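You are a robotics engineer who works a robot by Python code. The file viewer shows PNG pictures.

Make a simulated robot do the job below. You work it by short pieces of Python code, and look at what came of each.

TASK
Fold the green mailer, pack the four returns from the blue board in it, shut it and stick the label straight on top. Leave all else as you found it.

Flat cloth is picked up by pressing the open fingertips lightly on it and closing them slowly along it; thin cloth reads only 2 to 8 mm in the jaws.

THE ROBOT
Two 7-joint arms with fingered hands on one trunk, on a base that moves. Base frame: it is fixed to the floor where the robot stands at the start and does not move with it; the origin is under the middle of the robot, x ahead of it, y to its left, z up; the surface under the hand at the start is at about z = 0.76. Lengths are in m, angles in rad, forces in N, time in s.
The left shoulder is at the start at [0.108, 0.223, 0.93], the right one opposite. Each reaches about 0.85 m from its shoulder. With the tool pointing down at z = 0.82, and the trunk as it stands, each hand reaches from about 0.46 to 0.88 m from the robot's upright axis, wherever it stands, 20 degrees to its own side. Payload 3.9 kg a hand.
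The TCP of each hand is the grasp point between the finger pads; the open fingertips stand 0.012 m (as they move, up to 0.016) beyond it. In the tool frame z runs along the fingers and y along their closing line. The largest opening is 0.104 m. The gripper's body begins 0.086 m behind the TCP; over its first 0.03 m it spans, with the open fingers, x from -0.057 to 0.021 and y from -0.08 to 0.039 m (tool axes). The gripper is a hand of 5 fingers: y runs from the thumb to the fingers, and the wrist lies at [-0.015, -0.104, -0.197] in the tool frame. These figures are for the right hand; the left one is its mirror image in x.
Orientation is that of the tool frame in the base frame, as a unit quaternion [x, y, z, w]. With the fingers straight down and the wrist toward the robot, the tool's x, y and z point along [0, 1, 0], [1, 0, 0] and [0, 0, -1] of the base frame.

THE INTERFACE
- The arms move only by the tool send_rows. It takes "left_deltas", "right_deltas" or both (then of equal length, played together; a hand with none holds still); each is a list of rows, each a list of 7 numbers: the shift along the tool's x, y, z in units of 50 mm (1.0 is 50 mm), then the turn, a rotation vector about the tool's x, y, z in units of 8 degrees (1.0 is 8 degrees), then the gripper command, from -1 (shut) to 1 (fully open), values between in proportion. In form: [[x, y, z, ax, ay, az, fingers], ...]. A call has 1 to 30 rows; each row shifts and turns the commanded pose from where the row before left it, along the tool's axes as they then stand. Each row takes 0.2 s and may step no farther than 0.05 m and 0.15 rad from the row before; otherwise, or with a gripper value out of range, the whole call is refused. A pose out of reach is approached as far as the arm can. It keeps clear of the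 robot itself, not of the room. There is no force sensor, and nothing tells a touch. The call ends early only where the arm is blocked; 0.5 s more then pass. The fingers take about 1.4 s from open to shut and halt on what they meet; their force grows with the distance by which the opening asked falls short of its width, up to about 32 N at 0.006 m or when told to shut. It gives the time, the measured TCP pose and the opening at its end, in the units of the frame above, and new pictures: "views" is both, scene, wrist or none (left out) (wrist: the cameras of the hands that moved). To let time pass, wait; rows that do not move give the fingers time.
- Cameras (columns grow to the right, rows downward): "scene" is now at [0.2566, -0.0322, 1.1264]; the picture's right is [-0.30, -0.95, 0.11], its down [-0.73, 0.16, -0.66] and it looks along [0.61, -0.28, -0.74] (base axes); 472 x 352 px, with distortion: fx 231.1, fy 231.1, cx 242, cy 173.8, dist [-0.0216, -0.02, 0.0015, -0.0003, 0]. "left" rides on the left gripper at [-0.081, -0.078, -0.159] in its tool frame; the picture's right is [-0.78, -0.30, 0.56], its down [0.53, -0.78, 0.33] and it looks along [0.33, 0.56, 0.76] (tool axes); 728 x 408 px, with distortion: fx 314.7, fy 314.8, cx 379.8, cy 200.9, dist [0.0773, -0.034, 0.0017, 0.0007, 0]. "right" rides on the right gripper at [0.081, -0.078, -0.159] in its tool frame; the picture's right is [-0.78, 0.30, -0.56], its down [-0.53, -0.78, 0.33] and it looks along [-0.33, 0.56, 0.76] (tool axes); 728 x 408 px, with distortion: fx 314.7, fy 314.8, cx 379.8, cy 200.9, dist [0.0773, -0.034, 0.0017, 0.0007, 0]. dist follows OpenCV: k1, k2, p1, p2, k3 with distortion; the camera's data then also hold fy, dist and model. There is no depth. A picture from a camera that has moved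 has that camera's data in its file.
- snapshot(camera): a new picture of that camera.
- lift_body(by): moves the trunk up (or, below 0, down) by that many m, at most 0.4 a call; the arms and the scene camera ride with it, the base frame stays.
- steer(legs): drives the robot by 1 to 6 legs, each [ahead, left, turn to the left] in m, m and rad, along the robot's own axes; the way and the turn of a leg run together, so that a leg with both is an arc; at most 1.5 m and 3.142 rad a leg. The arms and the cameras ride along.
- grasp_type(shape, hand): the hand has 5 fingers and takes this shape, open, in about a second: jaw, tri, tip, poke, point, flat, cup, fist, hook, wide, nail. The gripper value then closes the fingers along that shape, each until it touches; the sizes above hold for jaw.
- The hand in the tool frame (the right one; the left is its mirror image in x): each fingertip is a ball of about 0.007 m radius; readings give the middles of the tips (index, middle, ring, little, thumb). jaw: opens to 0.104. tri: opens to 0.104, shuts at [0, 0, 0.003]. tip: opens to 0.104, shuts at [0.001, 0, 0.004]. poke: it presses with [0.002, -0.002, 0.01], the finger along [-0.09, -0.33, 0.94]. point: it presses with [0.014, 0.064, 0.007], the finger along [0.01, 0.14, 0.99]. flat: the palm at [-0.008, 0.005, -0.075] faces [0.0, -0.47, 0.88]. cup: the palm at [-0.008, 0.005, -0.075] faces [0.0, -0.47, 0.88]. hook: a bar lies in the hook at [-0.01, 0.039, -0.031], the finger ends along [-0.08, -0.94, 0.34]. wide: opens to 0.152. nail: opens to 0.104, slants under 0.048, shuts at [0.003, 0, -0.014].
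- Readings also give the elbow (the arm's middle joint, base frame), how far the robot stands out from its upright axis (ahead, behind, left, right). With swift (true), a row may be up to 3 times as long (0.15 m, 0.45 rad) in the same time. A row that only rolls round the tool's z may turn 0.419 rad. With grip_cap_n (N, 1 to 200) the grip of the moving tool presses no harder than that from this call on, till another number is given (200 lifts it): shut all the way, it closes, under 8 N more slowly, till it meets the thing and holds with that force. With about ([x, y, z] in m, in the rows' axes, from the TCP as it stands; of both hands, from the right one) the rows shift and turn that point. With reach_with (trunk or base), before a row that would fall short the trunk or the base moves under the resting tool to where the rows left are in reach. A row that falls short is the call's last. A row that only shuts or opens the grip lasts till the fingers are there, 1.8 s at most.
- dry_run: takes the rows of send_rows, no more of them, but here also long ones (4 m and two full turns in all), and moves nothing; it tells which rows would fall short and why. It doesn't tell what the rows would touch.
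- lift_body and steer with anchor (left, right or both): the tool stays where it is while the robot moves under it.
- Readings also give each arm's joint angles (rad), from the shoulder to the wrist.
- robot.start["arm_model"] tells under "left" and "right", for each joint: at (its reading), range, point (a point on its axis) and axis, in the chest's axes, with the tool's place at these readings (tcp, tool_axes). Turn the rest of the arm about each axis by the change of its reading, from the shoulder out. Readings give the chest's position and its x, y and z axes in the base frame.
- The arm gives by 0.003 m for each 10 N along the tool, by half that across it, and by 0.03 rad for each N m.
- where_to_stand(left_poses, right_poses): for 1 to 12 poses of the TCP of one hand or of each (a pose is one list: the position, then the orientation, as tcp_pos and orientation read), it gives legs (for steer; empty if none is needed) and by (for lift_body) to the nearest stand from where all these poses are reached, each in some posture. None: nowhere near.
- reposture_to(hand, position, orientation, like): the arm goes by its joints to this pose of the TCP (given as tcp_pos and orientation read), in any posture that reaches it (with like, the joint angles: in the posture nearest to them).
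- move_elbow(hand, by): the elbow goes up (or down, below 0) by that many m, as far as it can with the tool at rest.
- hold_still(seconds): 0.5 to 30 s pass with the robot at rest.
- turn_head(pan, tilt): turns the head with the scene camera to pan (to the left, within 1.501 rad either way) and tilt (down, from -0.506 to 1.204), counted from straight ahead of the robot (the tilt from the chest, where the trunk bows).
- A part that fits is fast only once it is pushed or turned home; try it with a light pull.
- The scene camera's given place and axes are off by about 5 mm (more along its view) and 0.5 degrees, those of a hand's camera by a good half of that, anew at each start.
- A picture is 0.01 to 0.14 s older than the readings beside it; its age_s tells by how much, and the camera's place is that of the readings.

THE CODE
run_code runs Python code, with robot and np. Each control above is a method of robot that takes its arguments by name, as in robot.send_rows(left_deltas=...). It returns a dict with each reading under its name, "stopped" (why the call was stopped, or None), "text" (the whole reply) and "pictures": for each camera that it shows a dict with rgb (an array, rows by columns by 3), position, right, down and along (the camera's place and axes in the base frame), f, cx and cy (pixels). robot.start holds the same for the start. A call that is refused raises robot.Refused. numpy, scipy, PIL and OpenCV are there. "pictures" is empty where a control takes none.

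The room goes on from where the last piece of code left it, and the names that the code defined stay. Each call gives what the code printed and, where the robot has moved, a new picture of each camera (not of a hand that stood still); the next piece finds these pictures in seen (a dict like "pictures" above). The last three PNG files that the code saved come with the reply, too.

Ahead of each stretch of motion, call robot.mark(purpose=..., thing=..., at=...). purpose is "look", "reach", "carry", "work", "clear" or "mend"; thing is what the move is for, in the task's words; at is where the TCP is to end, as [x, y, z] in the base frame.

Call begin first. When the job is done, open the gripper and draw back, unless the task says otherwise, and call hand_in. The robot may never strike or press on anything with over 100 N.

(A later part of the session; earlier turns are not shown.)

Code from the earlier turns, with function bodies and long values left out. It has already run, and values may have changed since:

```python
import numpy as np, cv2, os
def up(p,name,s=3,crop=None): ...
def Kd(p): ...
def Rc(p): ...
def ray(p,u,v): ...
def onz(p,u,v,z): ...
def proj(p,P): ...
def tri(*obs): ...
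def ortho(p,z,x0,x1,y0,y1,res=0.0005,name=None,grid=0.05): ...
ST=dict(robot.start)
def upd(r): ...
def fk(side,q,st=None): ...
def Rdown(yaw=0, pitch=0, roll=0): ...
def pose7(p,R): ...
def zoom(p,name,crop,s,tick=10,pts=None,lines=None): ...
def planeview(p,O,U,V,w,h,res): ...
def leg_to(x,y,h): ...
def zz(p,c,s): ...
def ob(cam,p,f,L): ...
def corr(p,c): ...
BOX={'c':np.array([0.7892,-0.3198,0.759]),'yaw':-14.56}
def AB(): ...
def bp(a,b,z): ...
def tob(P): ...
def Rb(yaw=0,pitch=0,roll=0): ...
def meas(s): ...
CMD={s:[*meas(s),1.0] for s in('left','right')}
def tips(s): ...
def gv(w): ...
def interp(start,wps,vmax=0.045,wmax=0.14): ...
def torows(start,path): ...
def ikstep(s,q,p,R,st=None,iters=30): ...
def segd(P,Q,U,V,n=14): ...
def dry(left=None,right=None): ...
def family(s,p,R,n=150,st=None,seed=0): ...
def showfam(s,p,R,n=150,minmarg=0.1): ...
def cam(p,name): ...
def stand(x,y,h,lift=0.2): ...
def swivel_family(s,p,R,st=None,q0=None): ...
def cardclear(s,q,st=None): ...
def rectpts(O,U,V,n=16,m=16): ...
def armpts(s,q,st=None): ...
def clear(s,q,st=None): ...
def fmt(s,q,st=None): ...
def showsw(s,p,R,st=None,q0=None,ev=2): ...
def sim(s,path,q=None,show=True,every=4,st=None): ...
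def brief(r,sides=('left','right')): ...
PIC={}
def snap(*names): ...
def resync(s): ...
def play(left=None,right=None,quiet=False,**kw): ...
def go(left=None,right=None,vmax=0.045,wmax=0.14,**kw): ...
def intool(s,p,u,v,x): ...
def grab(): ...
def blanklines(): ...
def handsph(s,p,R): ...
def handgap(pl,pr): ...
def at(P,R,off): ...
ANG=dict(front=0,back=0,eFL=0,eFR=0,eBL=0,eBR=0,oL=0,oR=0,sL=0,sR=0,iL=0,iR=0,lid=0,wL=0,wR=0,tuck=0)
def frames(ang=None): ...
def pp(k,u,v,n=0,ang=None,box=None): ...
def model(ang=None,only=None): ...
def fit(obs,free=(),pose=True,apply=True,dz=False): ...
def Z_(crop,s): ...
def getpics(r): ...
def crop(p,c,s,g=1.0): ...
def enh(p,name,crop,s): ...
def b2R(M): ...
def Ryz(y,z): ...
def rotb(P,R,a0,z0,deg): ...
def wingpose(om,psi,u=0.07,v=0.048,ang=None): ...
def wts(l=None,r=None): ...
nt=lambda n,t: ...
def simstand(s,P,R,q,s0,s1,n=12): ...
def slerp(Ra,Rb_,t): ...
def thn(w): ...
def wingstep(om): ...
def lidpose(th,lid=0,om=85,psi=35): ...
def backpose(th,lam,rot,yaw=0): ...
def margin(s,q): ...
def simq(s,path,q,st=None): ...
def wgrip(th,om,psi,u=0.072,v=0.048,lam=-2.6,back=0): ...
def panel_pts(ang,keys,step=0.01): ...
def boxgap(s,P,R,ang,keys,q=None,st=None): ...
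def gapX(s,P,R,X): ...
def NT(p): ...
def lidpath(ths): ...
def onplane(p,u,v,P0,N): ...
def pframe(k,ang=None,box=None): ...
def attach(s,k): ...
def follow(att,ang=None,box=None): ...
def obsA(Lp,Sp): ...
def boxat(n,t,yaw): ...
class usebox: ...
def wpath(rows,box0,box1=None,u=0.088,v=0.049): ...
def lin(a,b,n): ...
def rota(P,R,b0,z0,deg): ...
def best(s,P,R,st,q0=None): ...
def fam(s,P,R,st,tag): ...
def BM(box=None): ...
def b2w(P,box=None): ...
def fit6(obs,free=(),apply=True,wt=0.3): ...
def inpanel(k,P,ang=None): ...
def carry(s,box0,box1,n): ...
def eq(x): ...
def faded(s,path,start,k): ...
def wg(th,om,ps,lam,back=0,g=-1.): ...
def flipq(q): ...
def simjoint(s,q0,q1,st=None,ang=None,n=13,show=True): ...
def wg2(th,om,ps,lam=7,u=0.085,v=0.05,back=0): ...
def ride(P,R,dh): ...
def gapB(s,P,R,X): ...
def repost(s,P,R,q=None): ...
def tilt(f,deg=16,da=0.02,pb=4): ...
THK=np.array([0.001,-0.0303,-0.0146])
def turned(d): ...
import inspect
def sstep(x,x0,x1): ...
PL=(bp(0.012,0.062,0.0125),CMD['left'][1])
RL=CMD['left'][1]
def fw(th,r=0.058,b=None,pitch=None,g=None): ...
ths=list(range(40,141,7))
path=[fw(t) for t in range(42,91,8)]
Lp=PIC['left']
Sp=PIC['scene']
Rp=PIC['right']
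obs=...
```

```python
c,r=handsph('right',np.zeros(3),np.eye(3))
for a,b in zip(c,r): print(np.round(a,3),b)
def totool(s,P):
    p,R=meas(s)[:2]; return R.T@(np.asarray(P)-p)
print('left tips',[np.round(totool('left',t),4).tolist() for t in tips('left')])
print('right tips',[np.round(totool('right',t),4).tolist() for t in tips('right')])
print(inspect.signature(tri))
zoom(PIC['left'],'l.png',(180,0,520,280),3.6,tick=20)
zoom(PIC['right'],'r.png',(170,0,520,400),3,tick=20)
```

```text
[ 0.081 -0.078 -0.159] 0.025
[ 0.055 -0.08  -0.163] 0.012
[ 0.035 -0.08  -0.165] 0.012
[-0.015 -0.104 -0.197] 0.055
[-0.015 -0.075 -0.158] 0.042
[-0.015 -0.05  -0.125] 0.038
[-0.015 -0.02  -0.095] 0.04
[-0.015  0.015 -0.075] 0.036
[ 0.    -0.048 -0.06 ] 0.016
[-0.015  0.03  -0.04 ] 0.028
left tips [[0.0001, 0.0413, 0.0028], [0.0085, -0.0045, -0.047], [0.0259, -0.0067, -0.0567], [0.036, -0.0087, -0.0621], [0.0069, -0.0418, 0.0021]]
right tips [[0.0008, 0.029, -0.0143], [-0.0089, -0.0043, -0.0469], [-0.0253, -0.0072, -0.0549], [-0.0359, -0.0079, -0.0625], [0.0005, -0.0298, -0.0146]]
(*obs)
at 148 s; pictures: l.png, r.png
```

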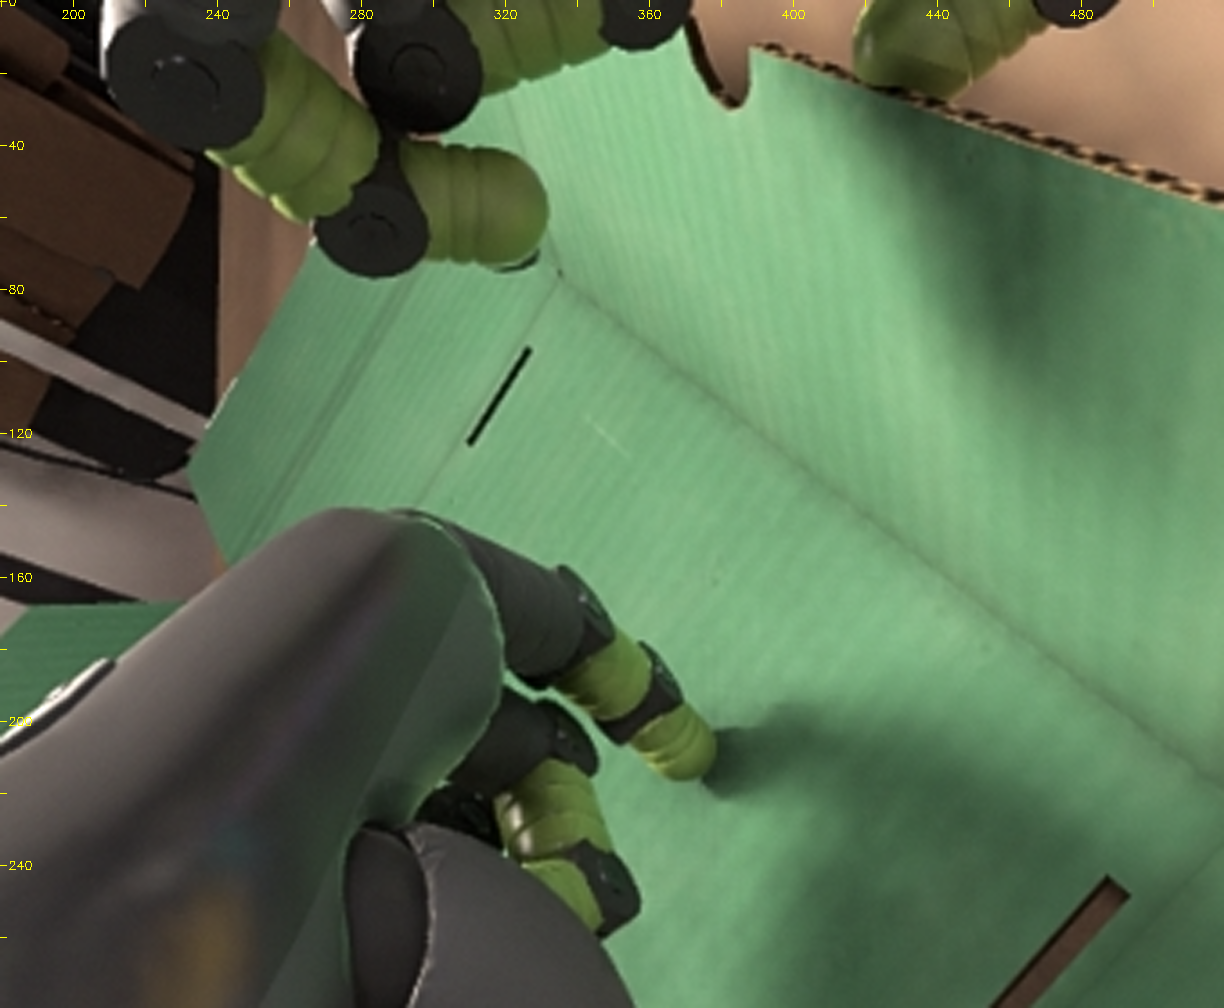

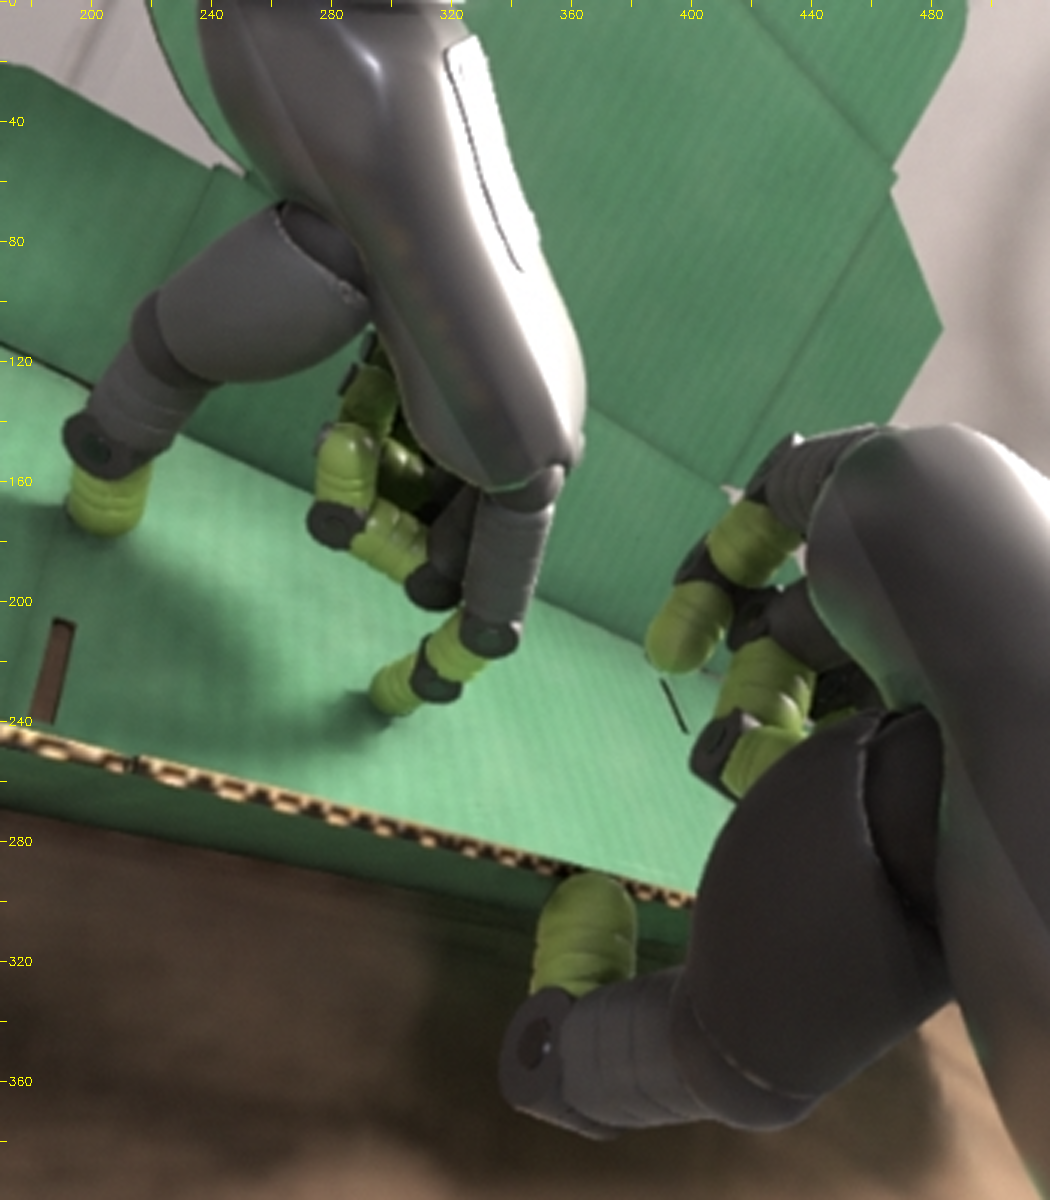

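```python
def ontool(s,pic,u,v,x):
    p,R=meas(s)[:2]
    return np.round(R.T@(onplane(pic,u,v,p+R[:,0]*x,R[:,0])-p),4)
print('LEFT w=0.07')
for n,u,v,x in [('iMCP',343,160,-0.012),('iPIP',333,212,-0.009),('iDIP',315,227,-0.007),('itip',301,230,0),('mPIP',314,196,0.002),('mDIP',281,174,0.002),('tIP',202,149,-0.002),('tMCP',225,115,0.0),('ttip',204,168,0.007),('tbase',280,90,0.005),('back',363,120,0.0),('back2',326,10,0.0),('palm',240,20,0.0)]:
    print(n,ontool('left',Rp,u,v,x))
print('RIGHT w=0.044')
for n,u,v,x in [('iPIP',230,22,0.009),('iDIP',283,63,0.007),('itip',316,57,0.001),('mPIP',296,18,-0.002),('mDIP',357,-3,-0.002),('ttip',432,12,0.0005),('tIP',478,-6,0.008)]:
    print(n,ontool('right',Lp,u,v,x))
for n,u,v,x in [('tIP',349,348,0.009),('tMCP',405,350,0.0),('ttip',365,305,0.0005)]:
    print(n,ontool('right',Rp,u,v,x))
```

```text
LEFT w=0.07
iMCP [-0.012   0.0281 -0.0796]
iPIP [-0.009   0.0479 -0.0372]
iDIP [-0.007   0.0458 -0.0144]
itip [0.     0.0407 0.0016]
mPIP [ 0.002   0.0314 -0.0327]
mDIP [ 0.002   0.0024 -0.0339]
tIP [-0.002  -0.0484 -0.02  ]
tMCP [ 0.     -0.0463 -0.0515]
ttip [ 0.007  -0.0434  0.0013]
tbase [ 0.005  -0.0271 -0.0861]
back [ 0.      0.024  -0.1056]
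back2 [-0.     -0.0272 -0.1411]
palm [ 0.     -0.0608 -0.1075]
RIGHT w=0.044
iPIP [ 0.009   0.0544 -0.0419]
iDIP [ 0.007   0.043  -0.0193]
itip [ 0.001   0.0281 -0.0136]
mPIP [-0.002   0.0304 -0.0311]
mDIP [-0.002   0.0019 -0.0311]
ttip [ 0.0005 -0.0315 -0.0153]
tIP [ 0.008  -0.0507 -0.02  ]
tIP [ 0.009  -0.0513 -0.0269]
tMCP [ 0.     -0.048  -0.0537]
ttip [ 0.0005 -0.0274 -0.012 ]
at 148 s; pictures: none, as the robot has not moved
```

```python
def nailsk(w):
    k=np.clip((w-0.048)/0.012,0,1)
    h=w/2
    it=np.array([0.001,h+0.007,-0.0143])*(1-k)+k*np.array([0,h+0.007,0.003])
    idp=np.array([0.001,h+0.021,-0.0193])*(1-k)+k*np.array([0,h+0.011,-0.0144])
    ip=np.array([0.002,0.054+(w-0.044)*0.42,-0.042-(w-0.044)*0.2])*(1-k)+k*np.array([0.002,0.048+(w-0.07)*0.4,-0.037])
    tt=np.array([0.001,-h-0.008,-0.0146])*(1-k)+k*np.array([0,-h-0.007,0.002])
    ti=np.array([0.001,-h-0.028,-0.023])*(1-k)+k*np.array([0,-h-0.013,-0.02])
    tm=np.array([0,-0.048-(w-0.044)*0.3,-0.053])*(1-k)+k*np.array([0,-0.046-(w-0.07)*0.3,-0.052])
    C=[('i',[0.005,0.028,-0.080],0.011,ip,0.0085),('i',ip,0.0085,idp,0.007),('itip',idp,0.007,it,0.007),
       ('m',[-0.012,0.028,-0.078],0.011,[-0.009,0.031,-0.032],0.0085),('m',[-0.009,0.031,-0.032],0.0085,[-0.009,0.002,-0.032],0.007),
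       ('r',[-0.029,0.026,-0.08],0.011,[-0.027,0.028,-0.038],0.0085),('r',[-0.027,0.028,-0.038],0.0085,[-0.026,0,-0.04],0.007),
       ('l',[-0.046,0.02,-0.086],0.011,[-0.044,0.021,-0.05],0.008),('l',[-0.044,0.021,-0.05],0.008,[-0.039,-0.002,-0.048],0.007),
       ('t',[0,-0.027,-0.086],0.019,tm,0.014),('t',tm,0.011,ti,0.009),('ttip',ti,0.009,tt,0.0075)]
    return C
BODY=[('p',[0.003,0.018,-0.09],0.019,[0.0,-0.04,-0.124],0.022),('p',[-0.018,0.018,-0.09],0.019,[-0.015,-0.04,-0.124],0.024),('p',[-0.039,0.012,-0.094],0.019,[-0.03,-0.04,-0.124],0.022),
      ('w',[-0.015,-0.05,-0.132],0.03,[-0.015,-0.085,-0.172],0.036),('w',[-0.015,-0.104,-0.197],0.05,[-0.015,-0.104,-0.197],0.05),
      ('c',[0.081,-0.078,-0.159],0.022,[0.081,-0.078,-0.159],0.022),('c',[0.07,-0.08,-0.163],0.012,[0.02,-0.08,-0.165],0.012)]
def caps(s,P,R,w,sk=None):
    C=(sk or nailsk)(w)+BODY
    m=np.array([-1,1,1]) if s=='left' else np.ones(3)
    cs=[];rs=[];ns=[]
    for n,a,ra,b,rb in C:
        a=np.array(a,float);b=np.array(b,float); k=max(1,int(np.linalg.norm(b-a)/0.007))
        for t in np.linspace(0,1,k+1):
            cs.append(P+R@((a+(b-a)*t)*m)); rs.append(ra+(rb-ra)*t); ns.append(n)
    return np.array(cs),np.array(rs),np.array(ns)
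def g2w(g): return (g+1)/2*0.104
def hgap(pl,pr,skl=None,skr=None):
    a,ra,na=caps('left',pl[0],pl[1],g2w(pl[2]),skl); b,rb,nb=caps('right',pr[0],pr[1],g2w(pr[2]),skr)
    D=np.linalg.norm(a[:,None]-b[None],axis=2)-ra[:,None]-rb[None]
    i,j=np.unravel_index(D.argmin(),D.shape); return round(float(D[i,j]),3),str(na[i]),str(nb[j])
from scipy.spatial import cKDTree
def pgap(s,p,ang,keys,skip=(),sk=None):
    a,ra,na=caps(s,p[0],p[1],g2w(p[2]),sk); ok=~np.isin(na,list(skip)); out={}
    for k in keys:
        X=panel_pts(ang,[k],0.004)
        d,_=cKDTree(X).query(a[ok]); d=d-ra[ok]-0.0017; i=d.argmin(); out[k]=(round(float(d[i]),3),str(na[ok][i]))
    return out
LP=meas('left')[:2]+(CMD['left'][2],) if isinstance(meas('left'),tuple) else tuple(meas('left')[:2])+(CMD['left'][2],)
PIV=tips('left')[4].copy(); print('pivot',PIV,tob(PIV))
def yawed(box,piv,deg):
    c,s_=np.cos(np.radians(deg)),np.sin(np.radians(deg)); M=np.array([[c,-s_,0],[s_,c,0],[0,0,1]])
    p=np.array([piv[0],piv[1],box['c'][2]])
    return dict(c=p+M@(box['c']-p),yaw=box['yaw']+deg,rx=0,ry=0)
BOX0=dict(BOX); BT=yawed(BOX0,PIV,-18); print(BT)
print(np.shape(panel_pts(ANG,['front'],0.004)), panel_pts(ANG,['front'],0.004)[:2])
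from scipy.spatial.transform import Rotation as Rot
def turn(p,piv,axis,deg):
    M=Rot.from_rotvec(np.radians(deg)*np.asarray(axis)/np.linalg.norm(axis)).as_matrix()
    return (piv+M@(p[0]-piv),M@p[1],p[2])
def fw2(th,u,r,pitch,roll,yaw=0,w=0.044):
    ph=np.radians(th)-np.arcsin(0.009/r); R=Rb(yaw,pitch,roll)
    P=bp(-0.0784-r*np.cos(ph),u,0.002+r*np.sin(ph))
    return (P-R@np.array([0.001,-w/2-0.008,-0.0146]),R,gv(w))
with usebox(BT):
    print('roll+20 wrist dir',np.round(tob(fw2(90,0,0.06,36,20)[0]+fw2(90,0,0.06,36,20)[1]@np.array([-0.015,-0.104,-0.197])),3))
    bax=bp(0,1,0)-bp(0,0,0)
    for lean in (0,12,21):
        Lq=turn(LP,PIV,bax,lean)
        print('lean',lean,np.round(tob(Lq[0]+Lq[1]@np.array([0.015,-0.104,-0.197])),3),pgap('left',Lq,dict(ANG,front=138),['front','back','lid','wL','eBL','eFL']))
        for u in (0.04,0.02):
          for roll in (-20,0,20):
            print('  u',u,'roll',roll,[hgap(Lq,fw2(th,u,0.062,p,roll)) for th,p in ((95,36),(115,30),(138,25))])
```

```text
pivot [0.8805 0.0433 0.7717] [0.0105 0.1108 0.0107]
{'c': array([ 0.8447, -0.062 ,  0.761 ]), 'yaw': np.float64(-13.336911778715098), 'rx': 0, 'ry': 0}
(1227, 3) [[ 0.8103 -0.1899  0.763 ]
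 [ 0.8081 -0.1901  0.7663]]
roll+20 wrist dir [-0.245 -0.077  0.152]
lean 0 [-0.006  0.175  0.209] {'front': (0.005, 't'), 'back': (0.049, 'l'), 'lid': (0.057, 'l'), 'wL': (0.072, 'l'), 'eBL': (0.067, 'ttip'), 'eFL': (0.007, 't')}
  u 0.04 roll -20 [(-0.005, 'p', 'i'), (-0.016, 'i', 'itip'), (-0.02, 'p', 'i')]
  u 0.04 roll 0 [(-0.004, 'p', 'i'), (-0.016, 'i', 'itip'), (-0.014, 'r', 'i')]
  u 0.04 roll 20 [(-0.004, 'p', 'i'), (-0.016, 'i', 'itip'), (-0.011, 'r', 'i')]
  u 0.02 roll -20 [(0.009, 'p', 'i'), (0.002, 'i', 'itip'), (-0.009, 'p', 'i')]
  u 0.02 roll 0 [(0.011, 'p', 'i'), (0.002, 'i', 'itip'), (0.005, 'p', 'i')]
  u 0.02 roll 20 [(0.012, 'p', 'i'), (0.001, 'i', 'itip'), (0.005, 'm', 'itip')]
lean 12 [0.035 0.175 0.208] {'front': (0.016, 't'), 'back': (0.036, 'l'), 'lid': (0.041, 'l'), 'wL': (0.047, 'w'), 'eBL': (0.057, 'l'), 'eFL': (0.017, 't')}
  u 0.04 roll -20 [(0.011, 'p', 'i'), (-0.013, 'p', 'i'), (-0.021, 'p', 'i')]
  u 0.04 roll 0 [(0.012, 'p', 'i'), (-0.011, 'p', 'i'), (-0.015, 'm', 'i')]
  u 0.04 roll 20 [(0.012, 'p', 'i'), (-0.01, 'p', 'i'), (-0.013, 'm', 'i')]
  u 0.02 roll -20 [(0.021, 'p', 'i'), (0.003, 'p', 'i'), (-0.009, 'p', 'i')]
  u 0.02 roll 0 [(0.022, 'p', 'i'), (0.006, 'i', 'itip'), (-0.003, 'i', 'itip')]
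  u 0.02 roll 20 [(0.023, 'p', 'i'), (0.006, 'i', 'itip'), (-0.003, 'i', 'itip')]
lean 21 [0.066 0.175 0.202] {'front': (0.023, 't'), 'back': (0.026, 'l'), 'lid': (0.027, 'p'), 'wL': (0.017, 'w'), 'eBL': (0.043, 'p'), 'eFL': (0.024, 't')}
  u 0.04 roll -20 [(0.025, 'p', 'i'), (-0.0, 'p', 'i'), (-0.022, 'p', 'i')]
  u 0.04 roll 0 [(0.026, 'p', 'i'), (0.001, 'p', 'i'), (-0.016, 'p', 'i')]
  u 0.04 roll 20 [(0.026, 'p', 'i'), (0.001, 'p', 'i'), (-0.012, 'i', 'itip')]
  u 0.02 roll -20 [(0.033, 'p', 'i'), (0.01, 'p', 'i'), (-0.007, 'p', 'i')]
  u 0.02 roll 0 [(0.034, 'p', 'i'), (0.012, 'i', 'i'), (-0.005, 'i', 'itip')]
  u 0.02 roll 20 [(0.034, 'p', 'i'), (0.013, 'i', 'i'), (-0.005, 'i', 'itip')]
at 148 s; pictures: none, as the robot has not moved
```

```python
Z=np.array([0,0,1.])
tl=tips('left'); line=tl[4]-tl[0]
for rotz,lean in ((0,12),(0,18),(10,8),(10,14),(18,6),(18,12)):
    Lq=turn(turn(LP,PIV,line,lean),PIV,Z,rotz)
    print('rotz',rotz,'lean',lean,np.round(tob(Lq[0]+Lq[1]@np.array([0.015,-0.104,-0.197])),3),pgap('left',Lq,dict(ANG,front=138),['front','back','lid','wL','eFL']))
    for u in (0.02,0.01,0.0,-0.015):
        print('  u',u,[hgap(Lq,fw2(th,u,rr,p,0,-18)) for th,p,rr in ((95,36,0.06),(115,30,0.058),(138,22,0.056))])
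for th,p,rr in ((36,36,0.064),(60,36,0.063),(95,36,0.06),(115,30,0.058),(138,22,0.056),(138,30,0.056)):
    print(th,pgap('right',fw2(th,0.0,rr,p,0,-18),dict(ANG,front=th),['front','floor'],skip=('ttip',)),pgap('right',fw2(th,0.0,rr,p,0,-18),dict(ANG,front=th),['front']))
path=[fw2(46,0.039,0.07,36,0,-18),fw2(37,0.025,0.066,36,0,-18),fw2(37,0.0,0.064,36,0,-18)]+[fw2(t,0.0,0.064-0.008*(t-37)/101,36-14*sstep(t,80,138),0,-18) for t in np.linspace(45,138,13)]
sim('right',path,every=3)
```

```text
rotz 0 lean 12 [0.053 0.161 0.209] {'front': (-0.007, 'i'), 'back': (0.054, 'l'), 'lid': (0.059, 'p'), 'wL': (0.032, 'w'), 'eFL': (0.019, 't')}
  u 0.02 [(0.026, 'i', 'itip'), (0.018, 'i', 'itip'), (0.007, 'i', 'ttip')]
  u 0.01 [(0.034, 'i', 'itip'), (0.028, 'i', 'itip'), (0.012, 'i', 'ttip')]
  u 0.0 [(0.043, 'i', 'itip'), (0.033, 'i', 'ttip'), (0.019, 'i', 'ttip')]
  u -0.015 [(0.056, 'i', 'itip'), (0.043, 'i', 'ttip'), (0.031, 'i', 'ttip')]
rotz 0 lean 18 [0.072 0.154 0.206] {'front': (-0.004, 'i'), 'back': (0.048, 'l'), 'lid': (0.04, 'w'), 'wL': (0.015, 'w'), 'eFL': (0.023, 't')}
  u 0.02 [(0.027, 'i', 'itip'), (0.016, 'i', 'itip'), (0.011, 'i', 'ttip')]
  u 0.01 [(0.035, 'i', 'itip'), (0.026, 'i', 'itip'), (0.014, 'i', 'ttip')]
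  u 0.0 [(0.043, 'i', 'itip'), (0.035, 'i', 'itip'), (0.02, 'i', 'ttip')]
  u -0.015 [(0.056, 'i', 'itip'), (0.045, 'i', 'ttip'), (0.032, 'i', 'ttip')]
rotz 10 lean 8 [0.03  0.171 0.21 ] {'front': (0.002, 'i'), 'back': (0.048, 'l'), 'lid': (0.055, 'l'), 'wL': (0.053, 'w'), 'eFL': (0.014, 't')}
  u 0.02 [(0.028, 'i', 'itip'), (0.016, 'i', 'itip'), (0.01, 'c', 'c')]
  u 0.01 [(0.035, 'i', 'itip'), (0.025, 'i', 'itip'), (0.016, 'c', 'c')]
  u 0.0 [(0.044, 'i', 'itip'), (0.034, 'i', 'itip'), (0.023, 'c', 'c')]
  u -0.015 [(0.056, 'i', 'itip'), (0.048, 'i', 'itip'), (0.035, 'c', 'c')]
rotz 10 lean 14 [0.05  0.166 0.208] {'front': (0.007, 'i'), 'back': (0.042, 'l'), 'lid': (0.046, 'p'), 'wL': (0.034, 'w'), 'eFL': (0.02, 't')}
  u 0.02 [(0.032, 'i', 'itip'), (0.017, 'i', 'itip'), (0.012, 'i', 'itip')]
  u 0.01 [(0.038, 'i', 'itip'), (0.025, 'i', 'itip'), (0.02, 'i', 'itip')]
  u 0.0 [(0.046, 'i', 'itip'), (0.034, 'i', 'itip'), (0.029, 'i', 'ttip')]
  u -0.015 [(0.058, 'i', 'itip'), (0.048, 'i', 'itip'), (0.037, 'i', 'ttip')]
rotz 18 lean 6 [0.014 0.173 0.21 ] {'front': (0.011, 't'), 'back': (0.042, 'l'), 'lid': (0.049, 'l'), 'wL': (0.064, 'p'), 'eFL': (0.012, 't')}
  u 0.02 [(0.03, 'p', 'i'), (0.017, 'i', 'itip'), (-0.006, 'c', 'c')]
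  u 0.01 [(0.039, 'i', 'itip'), (0.026, 'i', 'itip'), (-0.0, 'c', 'c')]
  u 0.0 [(0.046, 'i', 'itip'), (0.031, 'c', 'c'), (0.007, 'c', 'c')]
  u -0.015 [(0.059, 'i', 'itip'), (0.039, 'c', 'c'), (0.019, 'c', 'c')]
rotz 18 lean 12 [0.035 0.172 0.209] {'front': (0.016, 't'), 'back': (0.035, 'l'), 'lid': (0.041, 'l'), 'wL': (0.048, 'w'), 'eFL': (0.017, 't')}
  u 0.02 [(0.035, 'p', 'i'), (0.02, 'i', 'itip'), (0.008, 'i', 'itip')]
  u 0.01 [(0.043, 'i', 'itip'), (0.028, 'i', 'itip'), (0.015, 'c', 'c')]
  u 0.0 [(0.05, 'i', 'itip'), (0.036, 'i', 'itip'), (0.02, 'c', 'c')]
  u -0.015 [(0.062, 'i', 'itip'), (0.049, 'i', 'itip'), (0.03, 'c', 'c')]
36 {'front': (0.012, 't'), 'floor': (0.057, 'itip')} {'front': (-0.0, 'ttip')}
60 {'front': (0.011, 'm'), 'floor': (0.063, 't')} {'front': (-0.0, 'ttip')}
95 {'front': (0.008, 'm'), 'floor': (0.049, 't')} {'front': (-0.0, 'ttip')}
115 {'front': (0.009, 'm'), 'floor': (0.043, 't')} {'front': (-0.0, 'ttip')}
138 {'front': (0.012, 't'), 'floor': (0.033, 't')} {'front': (-0.0, 'ttip')}
138 {'front': (0.01, 't'), 'floor': (0.03, 't')} {'front': (-0.0, 'ttip')}
2 [ 1.07  0.17 -1.64  1.77 -0.31 -1.31  1.53] elbow [ 0.42  -0.313  0.922] card/printer/sign/table [0.069 0.049 0.52  0.104] err 0.0000
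5 [ 1.11  0.14 -1.61  1.74 -0.26 -1.3   1.5 ] elbow [ 0.432 -0.309  0.933] card/printer/sign/table [0.078 0.072 0.512 0.122] err 0.0001
8 [ 1.14  0.1  -1.58  1.66 -0.22 -1.26  1.49] elbow [ 0.445 -0.3    0.941] card/printer/sign/table [0.091 0.086 0.506 0.132] err 0.0001
11 [ 1.18  0.04 -1.54  1.54 -0.05 -1.2   1.41] elbow [ 0.462 -0.287  0.954] card/printer/sign/table [0.109 0.106 0.497 0.137] err 0.0000
14 [ 1.22 -0.03 -1.51  1.38  0.12 -1.14  1.32] elbow [ 0.477 -0.27   0.965] card/printer/sign/table [0.131 0.119 0.492 0.133] err 0.0000
15 [ 1.22 -0.05 -1.51  1.34  0.14 -1.12  1.31] elbow [ 0.48  -0.265  0.965] card/printer/sign/table [0.137 0.118 0.492 0.129] err 0.0002
right rows 16 min clear [0.069 0.049 0.492 0.104] max err 0.0002
at 148 s; pictures: none, as the robot has not moved
```

```python
def mk(p0):
    return [fw2(48,0.039,0.072,(36+p0)/2,0,-18),fw2(39,0.028,0.067,p0,0,-18),fw2(37,0.004,0.064,p0,0,-18)]+[fw2(t,0.002,0.064-0.009*(t-37)/101,p0+(22-p0)*sstep(t,80,138),0,-18) for t in np.linspace(45,138,13)]
for p0 in (26,20):
    print(p0,[pgap('right',fw2(th,0.0,0.063,p0,0,-18),dict(ANG,front=th),['front'],skip=('ttip',)) for th in (37,60,95,115)])
    sim('right',mk(p0),every=4)
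showsw('right',*CMD['right'][:2])
```

```text
26 [{'front': (0.009, 't')}, {'front': (0.012, 'r')}, {'front': (0.009, 'm')}, {'front': (0.012, 'm')}]
3 [ 1.11  0.14 -1.55  1.74 -0.05 -1.31  1.4 ] elbow [ 0.433 -0.309  0.934] card/printer/sign/table [0.078 0.085 0.51  0.12 ] err 0.0001
7 [ 1.16  0.09 -1.52  1.66  0.   -1.28  1.37] elbow [ 0.45  -0.299  0.947] card/printer/sign/table [0.094 0.106 0.502 0.138] err 0.0001
11 [ 1.19  0.02 -1.49  1.51  0.07 -1.21  1.33] elbow [ 0.466 -0.282  0.957] card/printer/sign/table [0.116 0.115 0.496 0.141] err 0.0000
15 [ 1.2  -0.05 -1.49  1.34  0.12 -1.13  1.29] elbow [ 0.478 -0.262  0.96 ] card/printer/sign/table [0.139 0.114 0.495 0.128] err 0.0001
right rows 16 min clear [0.077 0.077 0.494 0.113] max err 0.0002
20 [{'front': (0.007, 't')}, {'front': (0.011, 'r')}, {'front': (0.009, 'm')}, {'front': (0.011, 'm')}]
3 [ 1.13  0.12 -1.51  1.71  0.09 -1.32  1.33] elbow [ 0.439 -0.306  0.939] card/printer/sign/table [0.083 0.101 0.506 0.124] err 0.0001
7 [ 1.18  0.07 -1.48  1.62  0.14 -1.29  1.29] elbow [ 0.456 -0.295  0.952] card/printer/sign/table [0.099 0.116 0.497 0.142] err 0.0001
11 [ 1.2   0.   -1.47  1.49  0.14 -1.22  1.28] elbow [ 0.469 -0.279  0.959] card/printer/sign/table [0.119 0.12  0.494 0.143] err 0.0001
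15 [ 1.19 -0.06 -1.48  1.34  0.11 -1.13  1.28] elbow [ 0.477 -0.261  0.957] card/printer/sign/table [0.139 0.113 0.496 0.128] err 0.0001
right rows 16 min clear [0.081 0.089 0.494 0.117] max err 0.0001
   [ 1.95 -0.34 -2.39  1.76  0.41 -1.27  2.46] elbow [ 0.527 -0.193  1.176] card/printer/sign/table [0.259 0.094 0.515 0.135]
   [ 1.73 -0.15 -2.18  1.76  0.25 -1.37  2.17] elbow [ 0.519 -0.254  1.114] card/printer/sign/table [0.186 0.094 0.477 0.135]
   [ 1.49 -0.02 -1.95  1.76  0.08 -1.42  1.87] elbow [ 0.496 -0.288  1.04 ] card/printer/sign/table [0.123 0.094 0.472 0.135]
   [ 1.23  0.05 -1.71  1.76 -0.1  -1.42  1.58] elbow [ 0.464 -0.294  0.964] card/printer/sign/table [0.104 0.094 0.494 0.135]
   [ 0.96  0.05 -1.45  1.76 -0.26 -1.36  1.29] elbow [ 0.426 -0.271  0.896] card/printer/sign/table [0.11  0.071 0.538 0.135]
   [ 0.7  -0.01 -1.2   1.76 -0.41 -1.27  1.01] elbow [ 0.386 -0.222  0.841] card/printer/sign/table [0.14  0.035 0.552 0.081]
   [ 0.46 -0.15 -0.97  1.76 -0.53 -1.13  0.72] elbow [ 0.349 -0.152  0.809] card/printer/sign/table [0.197 0.003 0.552 0.049]
   [ 0.24 -0.33 -0.76  1.76 -0.62 -0.96  0.43] elbow [ 0.321 -0.069  0.805] card/printer/sign/table [0.273 0.023 0.552 0.045]
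at 148 s; pictures: none, as the robot has not moved
```

```python
robot.mark(purpose="mend", thing="front wall of the green mailer", at=[float(x) for x in fw2(37,0.004,0.064,22,0,-18)[0]])
r=robot.move_elbow(hand='right',by=0.12); upd(r); print(fmt('right',np.array(ST['right_joint angles'])))
off=meas('left')[0]-CMD['left'][0]; PIVc=PIV-off
L0=tuple(CMD['left'])
def lq(k): return turn(turn(L0,PIVc,line,14*k),PIVc,Z,12*k)
path=[fw2(49,0.039,0.073,31,0,-18),fw2(42,0.034,0.069,26,0,-18),fw2(37,0.02,0.066,22,0,-18),fw2(36,0.004,0.064,22,0,-18)]
sim('right',path,every=4)
r=play(left=[lq(k) for k in (0.1,0.4,0.7,1.0)],right=path,views='both')
print('L',[np.round(tob(t),3) for t in tips('left')[[0,4]]],'R tip',tob(tips('right')[4]))
ANG['front']=36
zoom(PIC['scene'],'s.png',(100,40,400,300),4,tick=0,lines=model())
zoom(PIC['left'],'l.png',(0,0,728,408),1.7,tick=0,lines=model())
zoom(PIC['right'],'r.png',(0,0,728,408),1.7,tick=0,lines=model())
```

```text
[ 1.52 -0.03 -1.98  1.77  0.09 -1.43  1.9 ] elbow [ 0.499 -0.286  1.05 ] card/printer/sign/table [0.128 0.094 0.471 0.136]
3 [ 1.52  0.06 -1.97  1.73  0.24 -1.26  1.83] elbow [ 0.485 -0.311  1.05 ] card/printer/sign/table [0.1   0.086 0.468 0.115] err 0.0000
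right rows 4 min clear [0.1   0.086 0.468 0.115] max err 0.0001
t 150.3 stopped None
left tcp(box) [0.0011 0.07   0.0127] off mm(a,b,z) [ 2.8 -1.9  7.9] rot [-0.007 -0.011  0.002] w 0.0705
    q [0.876, 0.798, -0.728, 1.421, -1.634, 1.251, 2.463] clear [0.642 0.328 0.605 0.117]
right tcp(box) [-0.1045 -0.0069  0.029 ] off mm(a,b,z) [-0.9  0.4 -0.7] rot [0.001 0.001 0.   ] w 0.0442
    q [1.47, 0.073, -1.918, 1.738, 0.218, -1.285, 1.77] clear [0.093 0.088 0.471 0.117]
L [array([-0.003,  0.029,  0.009]), array([0.012, 0.112, 0.01 ])] R tip [-0.1357  0.0053  0.0319]
at 150 s; pictures: scene, right, left, s.png, l.png, r.png
```

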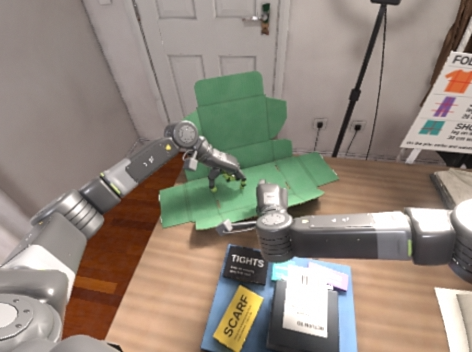

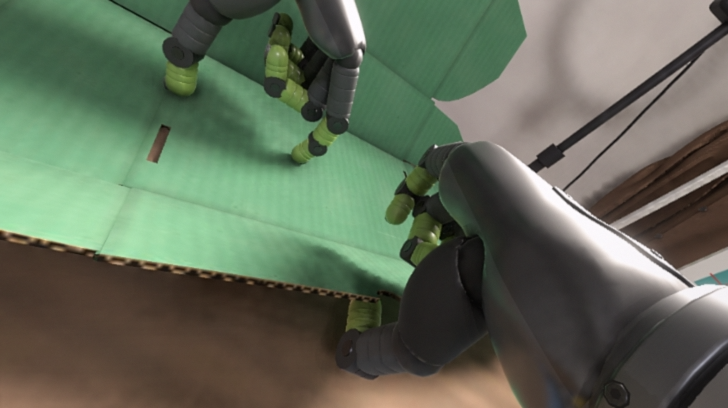

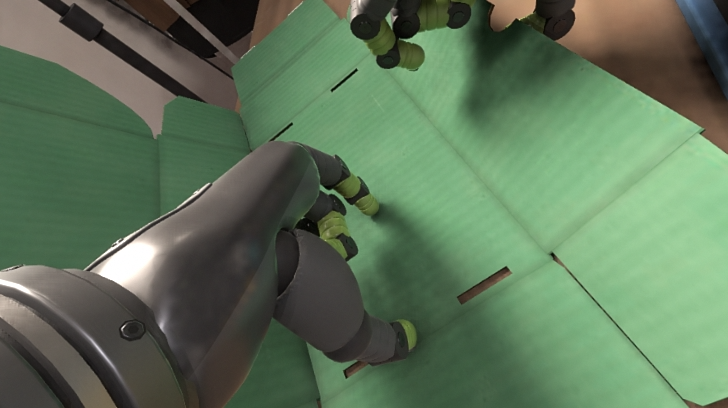

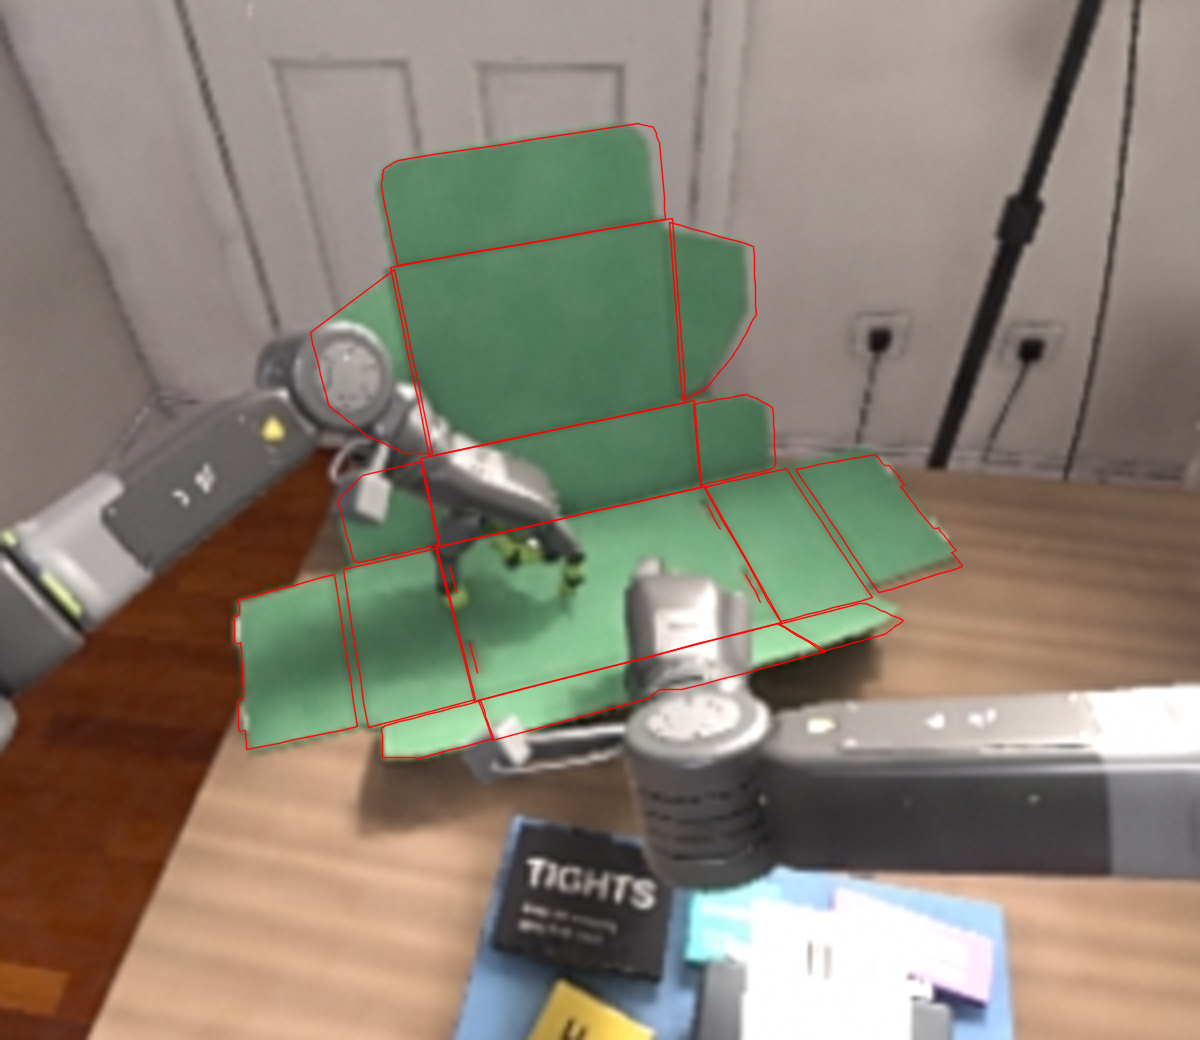

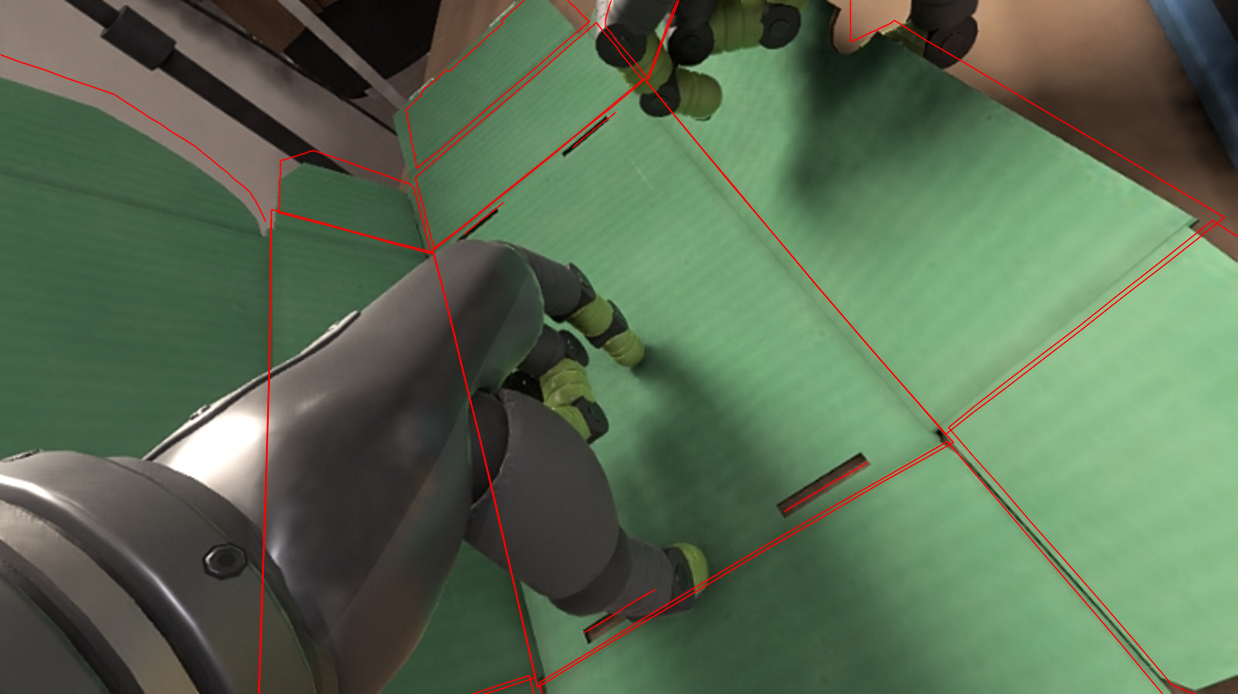

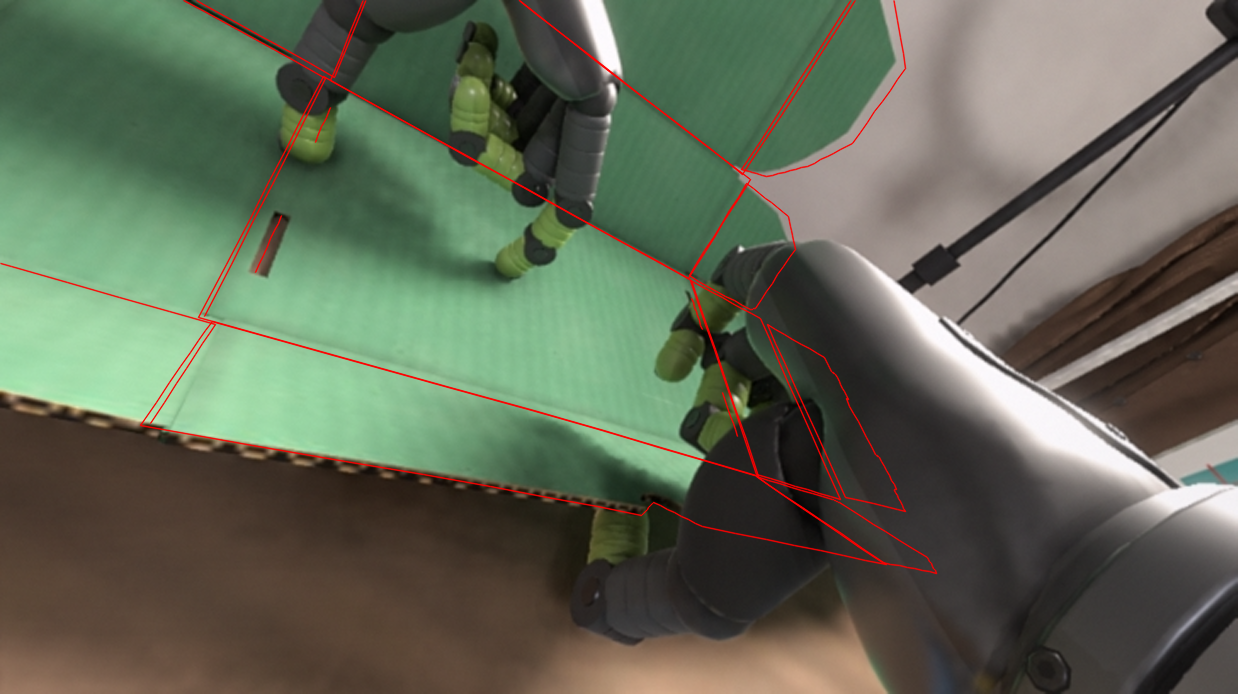

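```python
Lp=PIC['left'];Sp=PIC['scene'];Rp=PIC['right']
obs=[(Lp,'front',0.116,0,938/1.7,432/1.7),(Lp,'front',0.116,0.0768,1193/1.7,222/1.7),(Lp,'front',0,0.066,843/1.7,52/1.7),
 (Rp,'front',0.116,0.0768,166/1.7,432/1.7),(Lp,'iR',0.0703,0.0766,395/1.7,115/1.7),
 (Sp,'iR',0.0703,0.0766,100+872/4,40+449/4),(Sp,'iL',-0.0703,0.0766,100+250/4,40+752/4),(Sp,'iL',0.0703,0.0766,100+240/4,40+603/4)]
fit(obs,free=('front',))
path=[fw2(t,0.008,0.061-0.006*(t-37)/101,22,0,-18) for t in np.linspace(44,86,6)]
sim('right',path,every=6)
robot.mark(purpose="work", thing="front wall of the green mailer", at=[float(x) for x in fw2(138,0.008,0.055,22,0,-18)[0]])
r=play(right=path,views='both'); snap('left')
print('L',[np.round(tob(t),3) for t in tips('left')[[0,4]]],'R tip',tob(tips('right')[4]))
ANG['front']=83
zoom(PIC['scene'],'s.png',(100,40,400,300),4,tick=0,lines=model())
zoom(PIC['left'],'l.png',(0,0,728,408),1.7,tick=0,lines=model())
```

```text
box [ 0.884  -0.0686  0.761 ] yaw 5.54 moved [ 4.9 -1.  -0. ] {'front': np.float64(33.4)} res [-4.9  0.5  2.9 -1.9 -3.1 -1.4 -1.   0.2  0.7  0.6 -0.9 -0.7 -0.6 -1.4 -0.8 -1.4]
5 [ 1.52  0.01 -1.87  1.57  0.32 -1.17  1.68] elbow [ 0.494 -0.296  1.052] card/printer/sign/table [0.118 0.135 0.469 0.142] err 0.0002
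right rows 6 min clear [0.097 0.097 0.469 0.12 ] max err 0.0002
t 152.0 stopped None
right tcp(box) [-0.0612 -0.0043  0.0563] off mm(a,b,z) [-1.2 -1.  -0. ] rot [-0.007  0.005 -0.003] w 0.0441
    q [1.529, 0.0, -1.864, 1.581, 0.328, -1.187, 1.681] clear [0.118 0.136 0.468 0.144]
L [array([-0.007,  0.029,  0.01 ]), array([0.009, 0.113, 0.01 ])] R tip [-0.0928  0.0063  0.059 ]
at 152 s; pictures: scene, right, s.png, l.png
```

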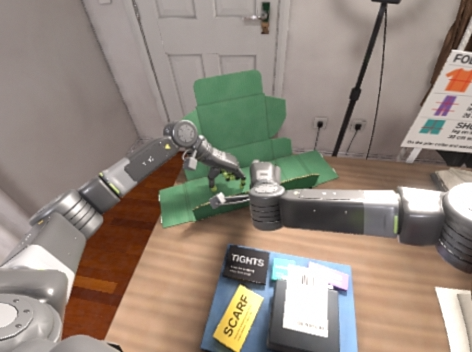

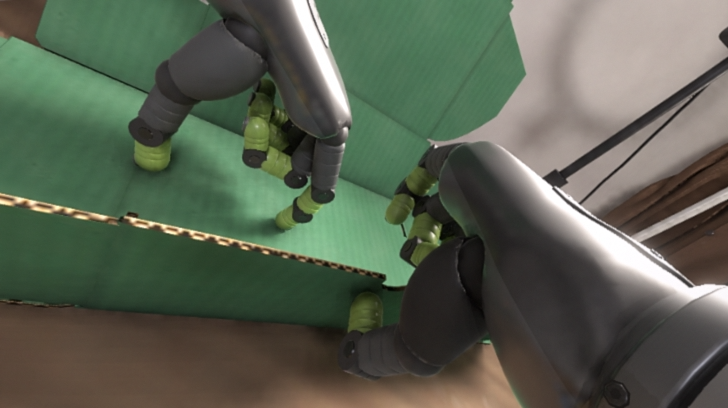

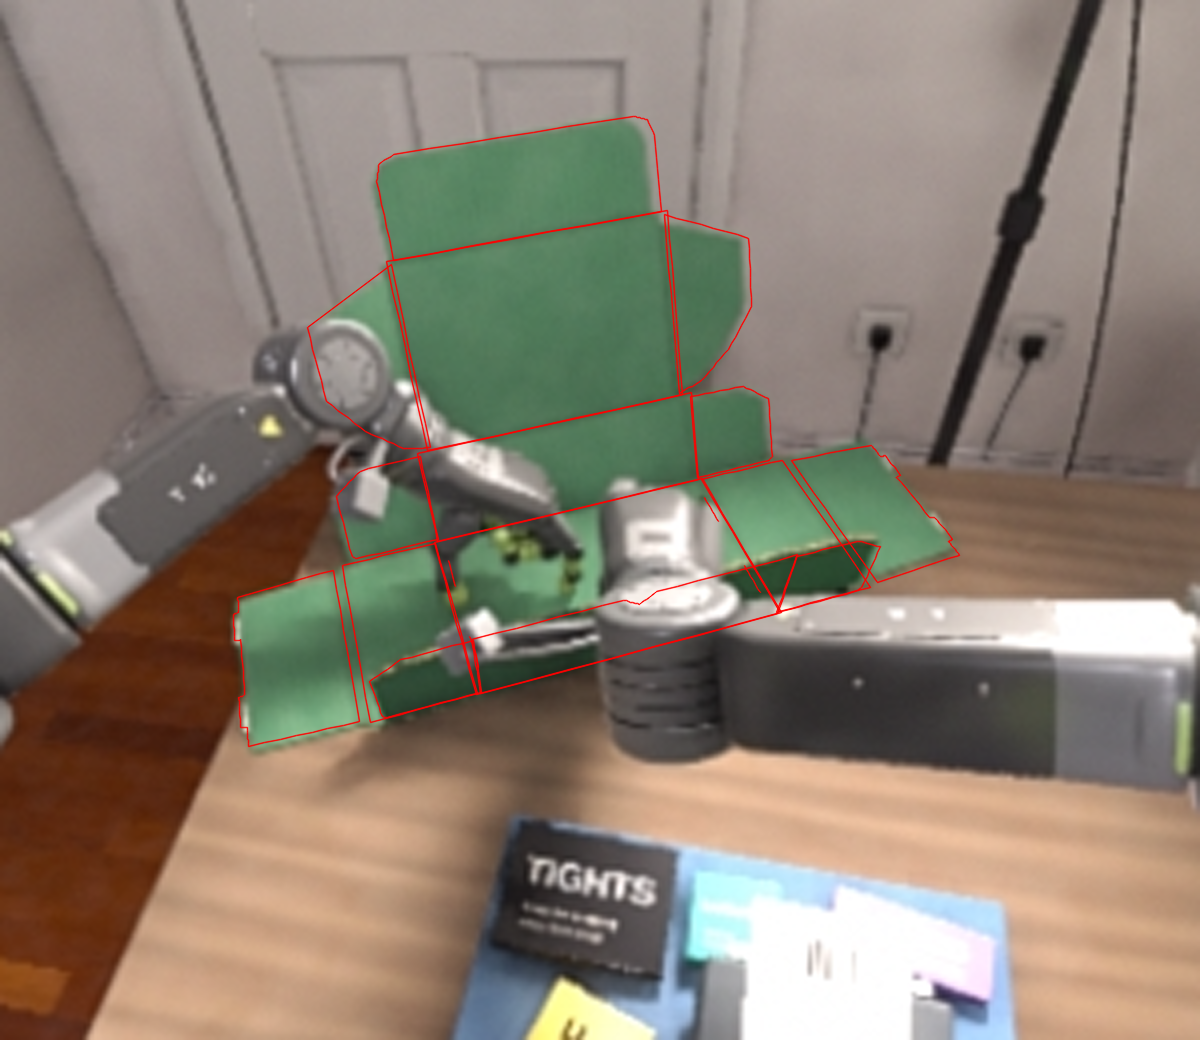

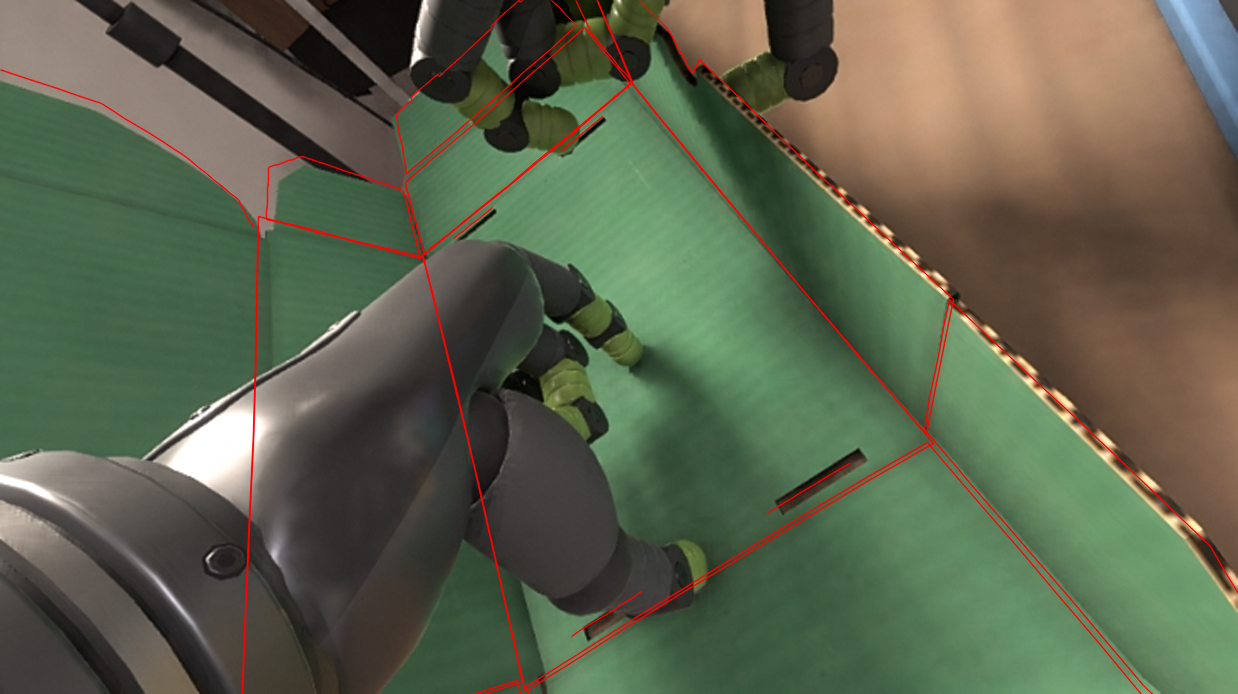

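```python
BOX['c']=bp(-0.002,0,0)
LP=tuple(meas('left')[:2])+(CMD['left'][2],)
path=[fw2(t,0.005,0.061-0.006*(t-37)/101,22,0,-18) for t in np.linspace(94,141,7)]
print([hgap(LP,p) for p in path[::2]], pgap('left',LP,dict(ANG,front=141),['front','eFL']))
sim('right',path,every=7)
r=play(right=path,views='both'); snap('left')
print('L',[np.round(tob(t),3) for t in tips('left')[[0,4]]],'R tip',tob(tips('right')[4]))
ANG['front']=139
zoom(PIC['scene'],'s.png',(100,40,400,300),4,tick=0,lines=model())
zoom(PIC['left'],'l.png',(0,0,728,408),1.7,tick=0,lines=model())
zoom(PIC['right'],'r.png',(0,0,728,408),1.7,tick=0,lines=model())
```

```text
[(0.037, 'i', 'itip'), (0.03, 'i', 'itip'), (0.025, 'i', 'itip'), (0.024, 'i', 'itip')] {'front': (0.006, 'i'), 'eFL': (0.017, 't')}
6 [ 1.49 -0.1  -1.87  1.31  0.34 -1.03  1.63] elbow [ 0.508 -0.266  1.041] card/printer/sign/table [0.148 0.145 0.475 0.126] err 0.0001
right rows 7 min clear [0.119 0.138 0.468 0.126] max err 0.0002
t 153.9 stopped None
right tcp(box) [-0.0133 -0.0047  0.0436] off mm(a,b,z) [-2.6  1.5  2.9] rot [-0.003  0.003 -0.003] w 0.044
    q [1.393, -0.072, -1.726, 1.333, 0.272, -1.084, 1.499] clear [0.141 0.142 0.48  0.13 ]
L [array([-0.005,  0.029,  0.009]), array([0.009, 0.112, 0.011])] R tip [-0.0436  0.0065  0.048 ]
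at 154 s; pictures: scene, right, s.png, l.png, r.png
```

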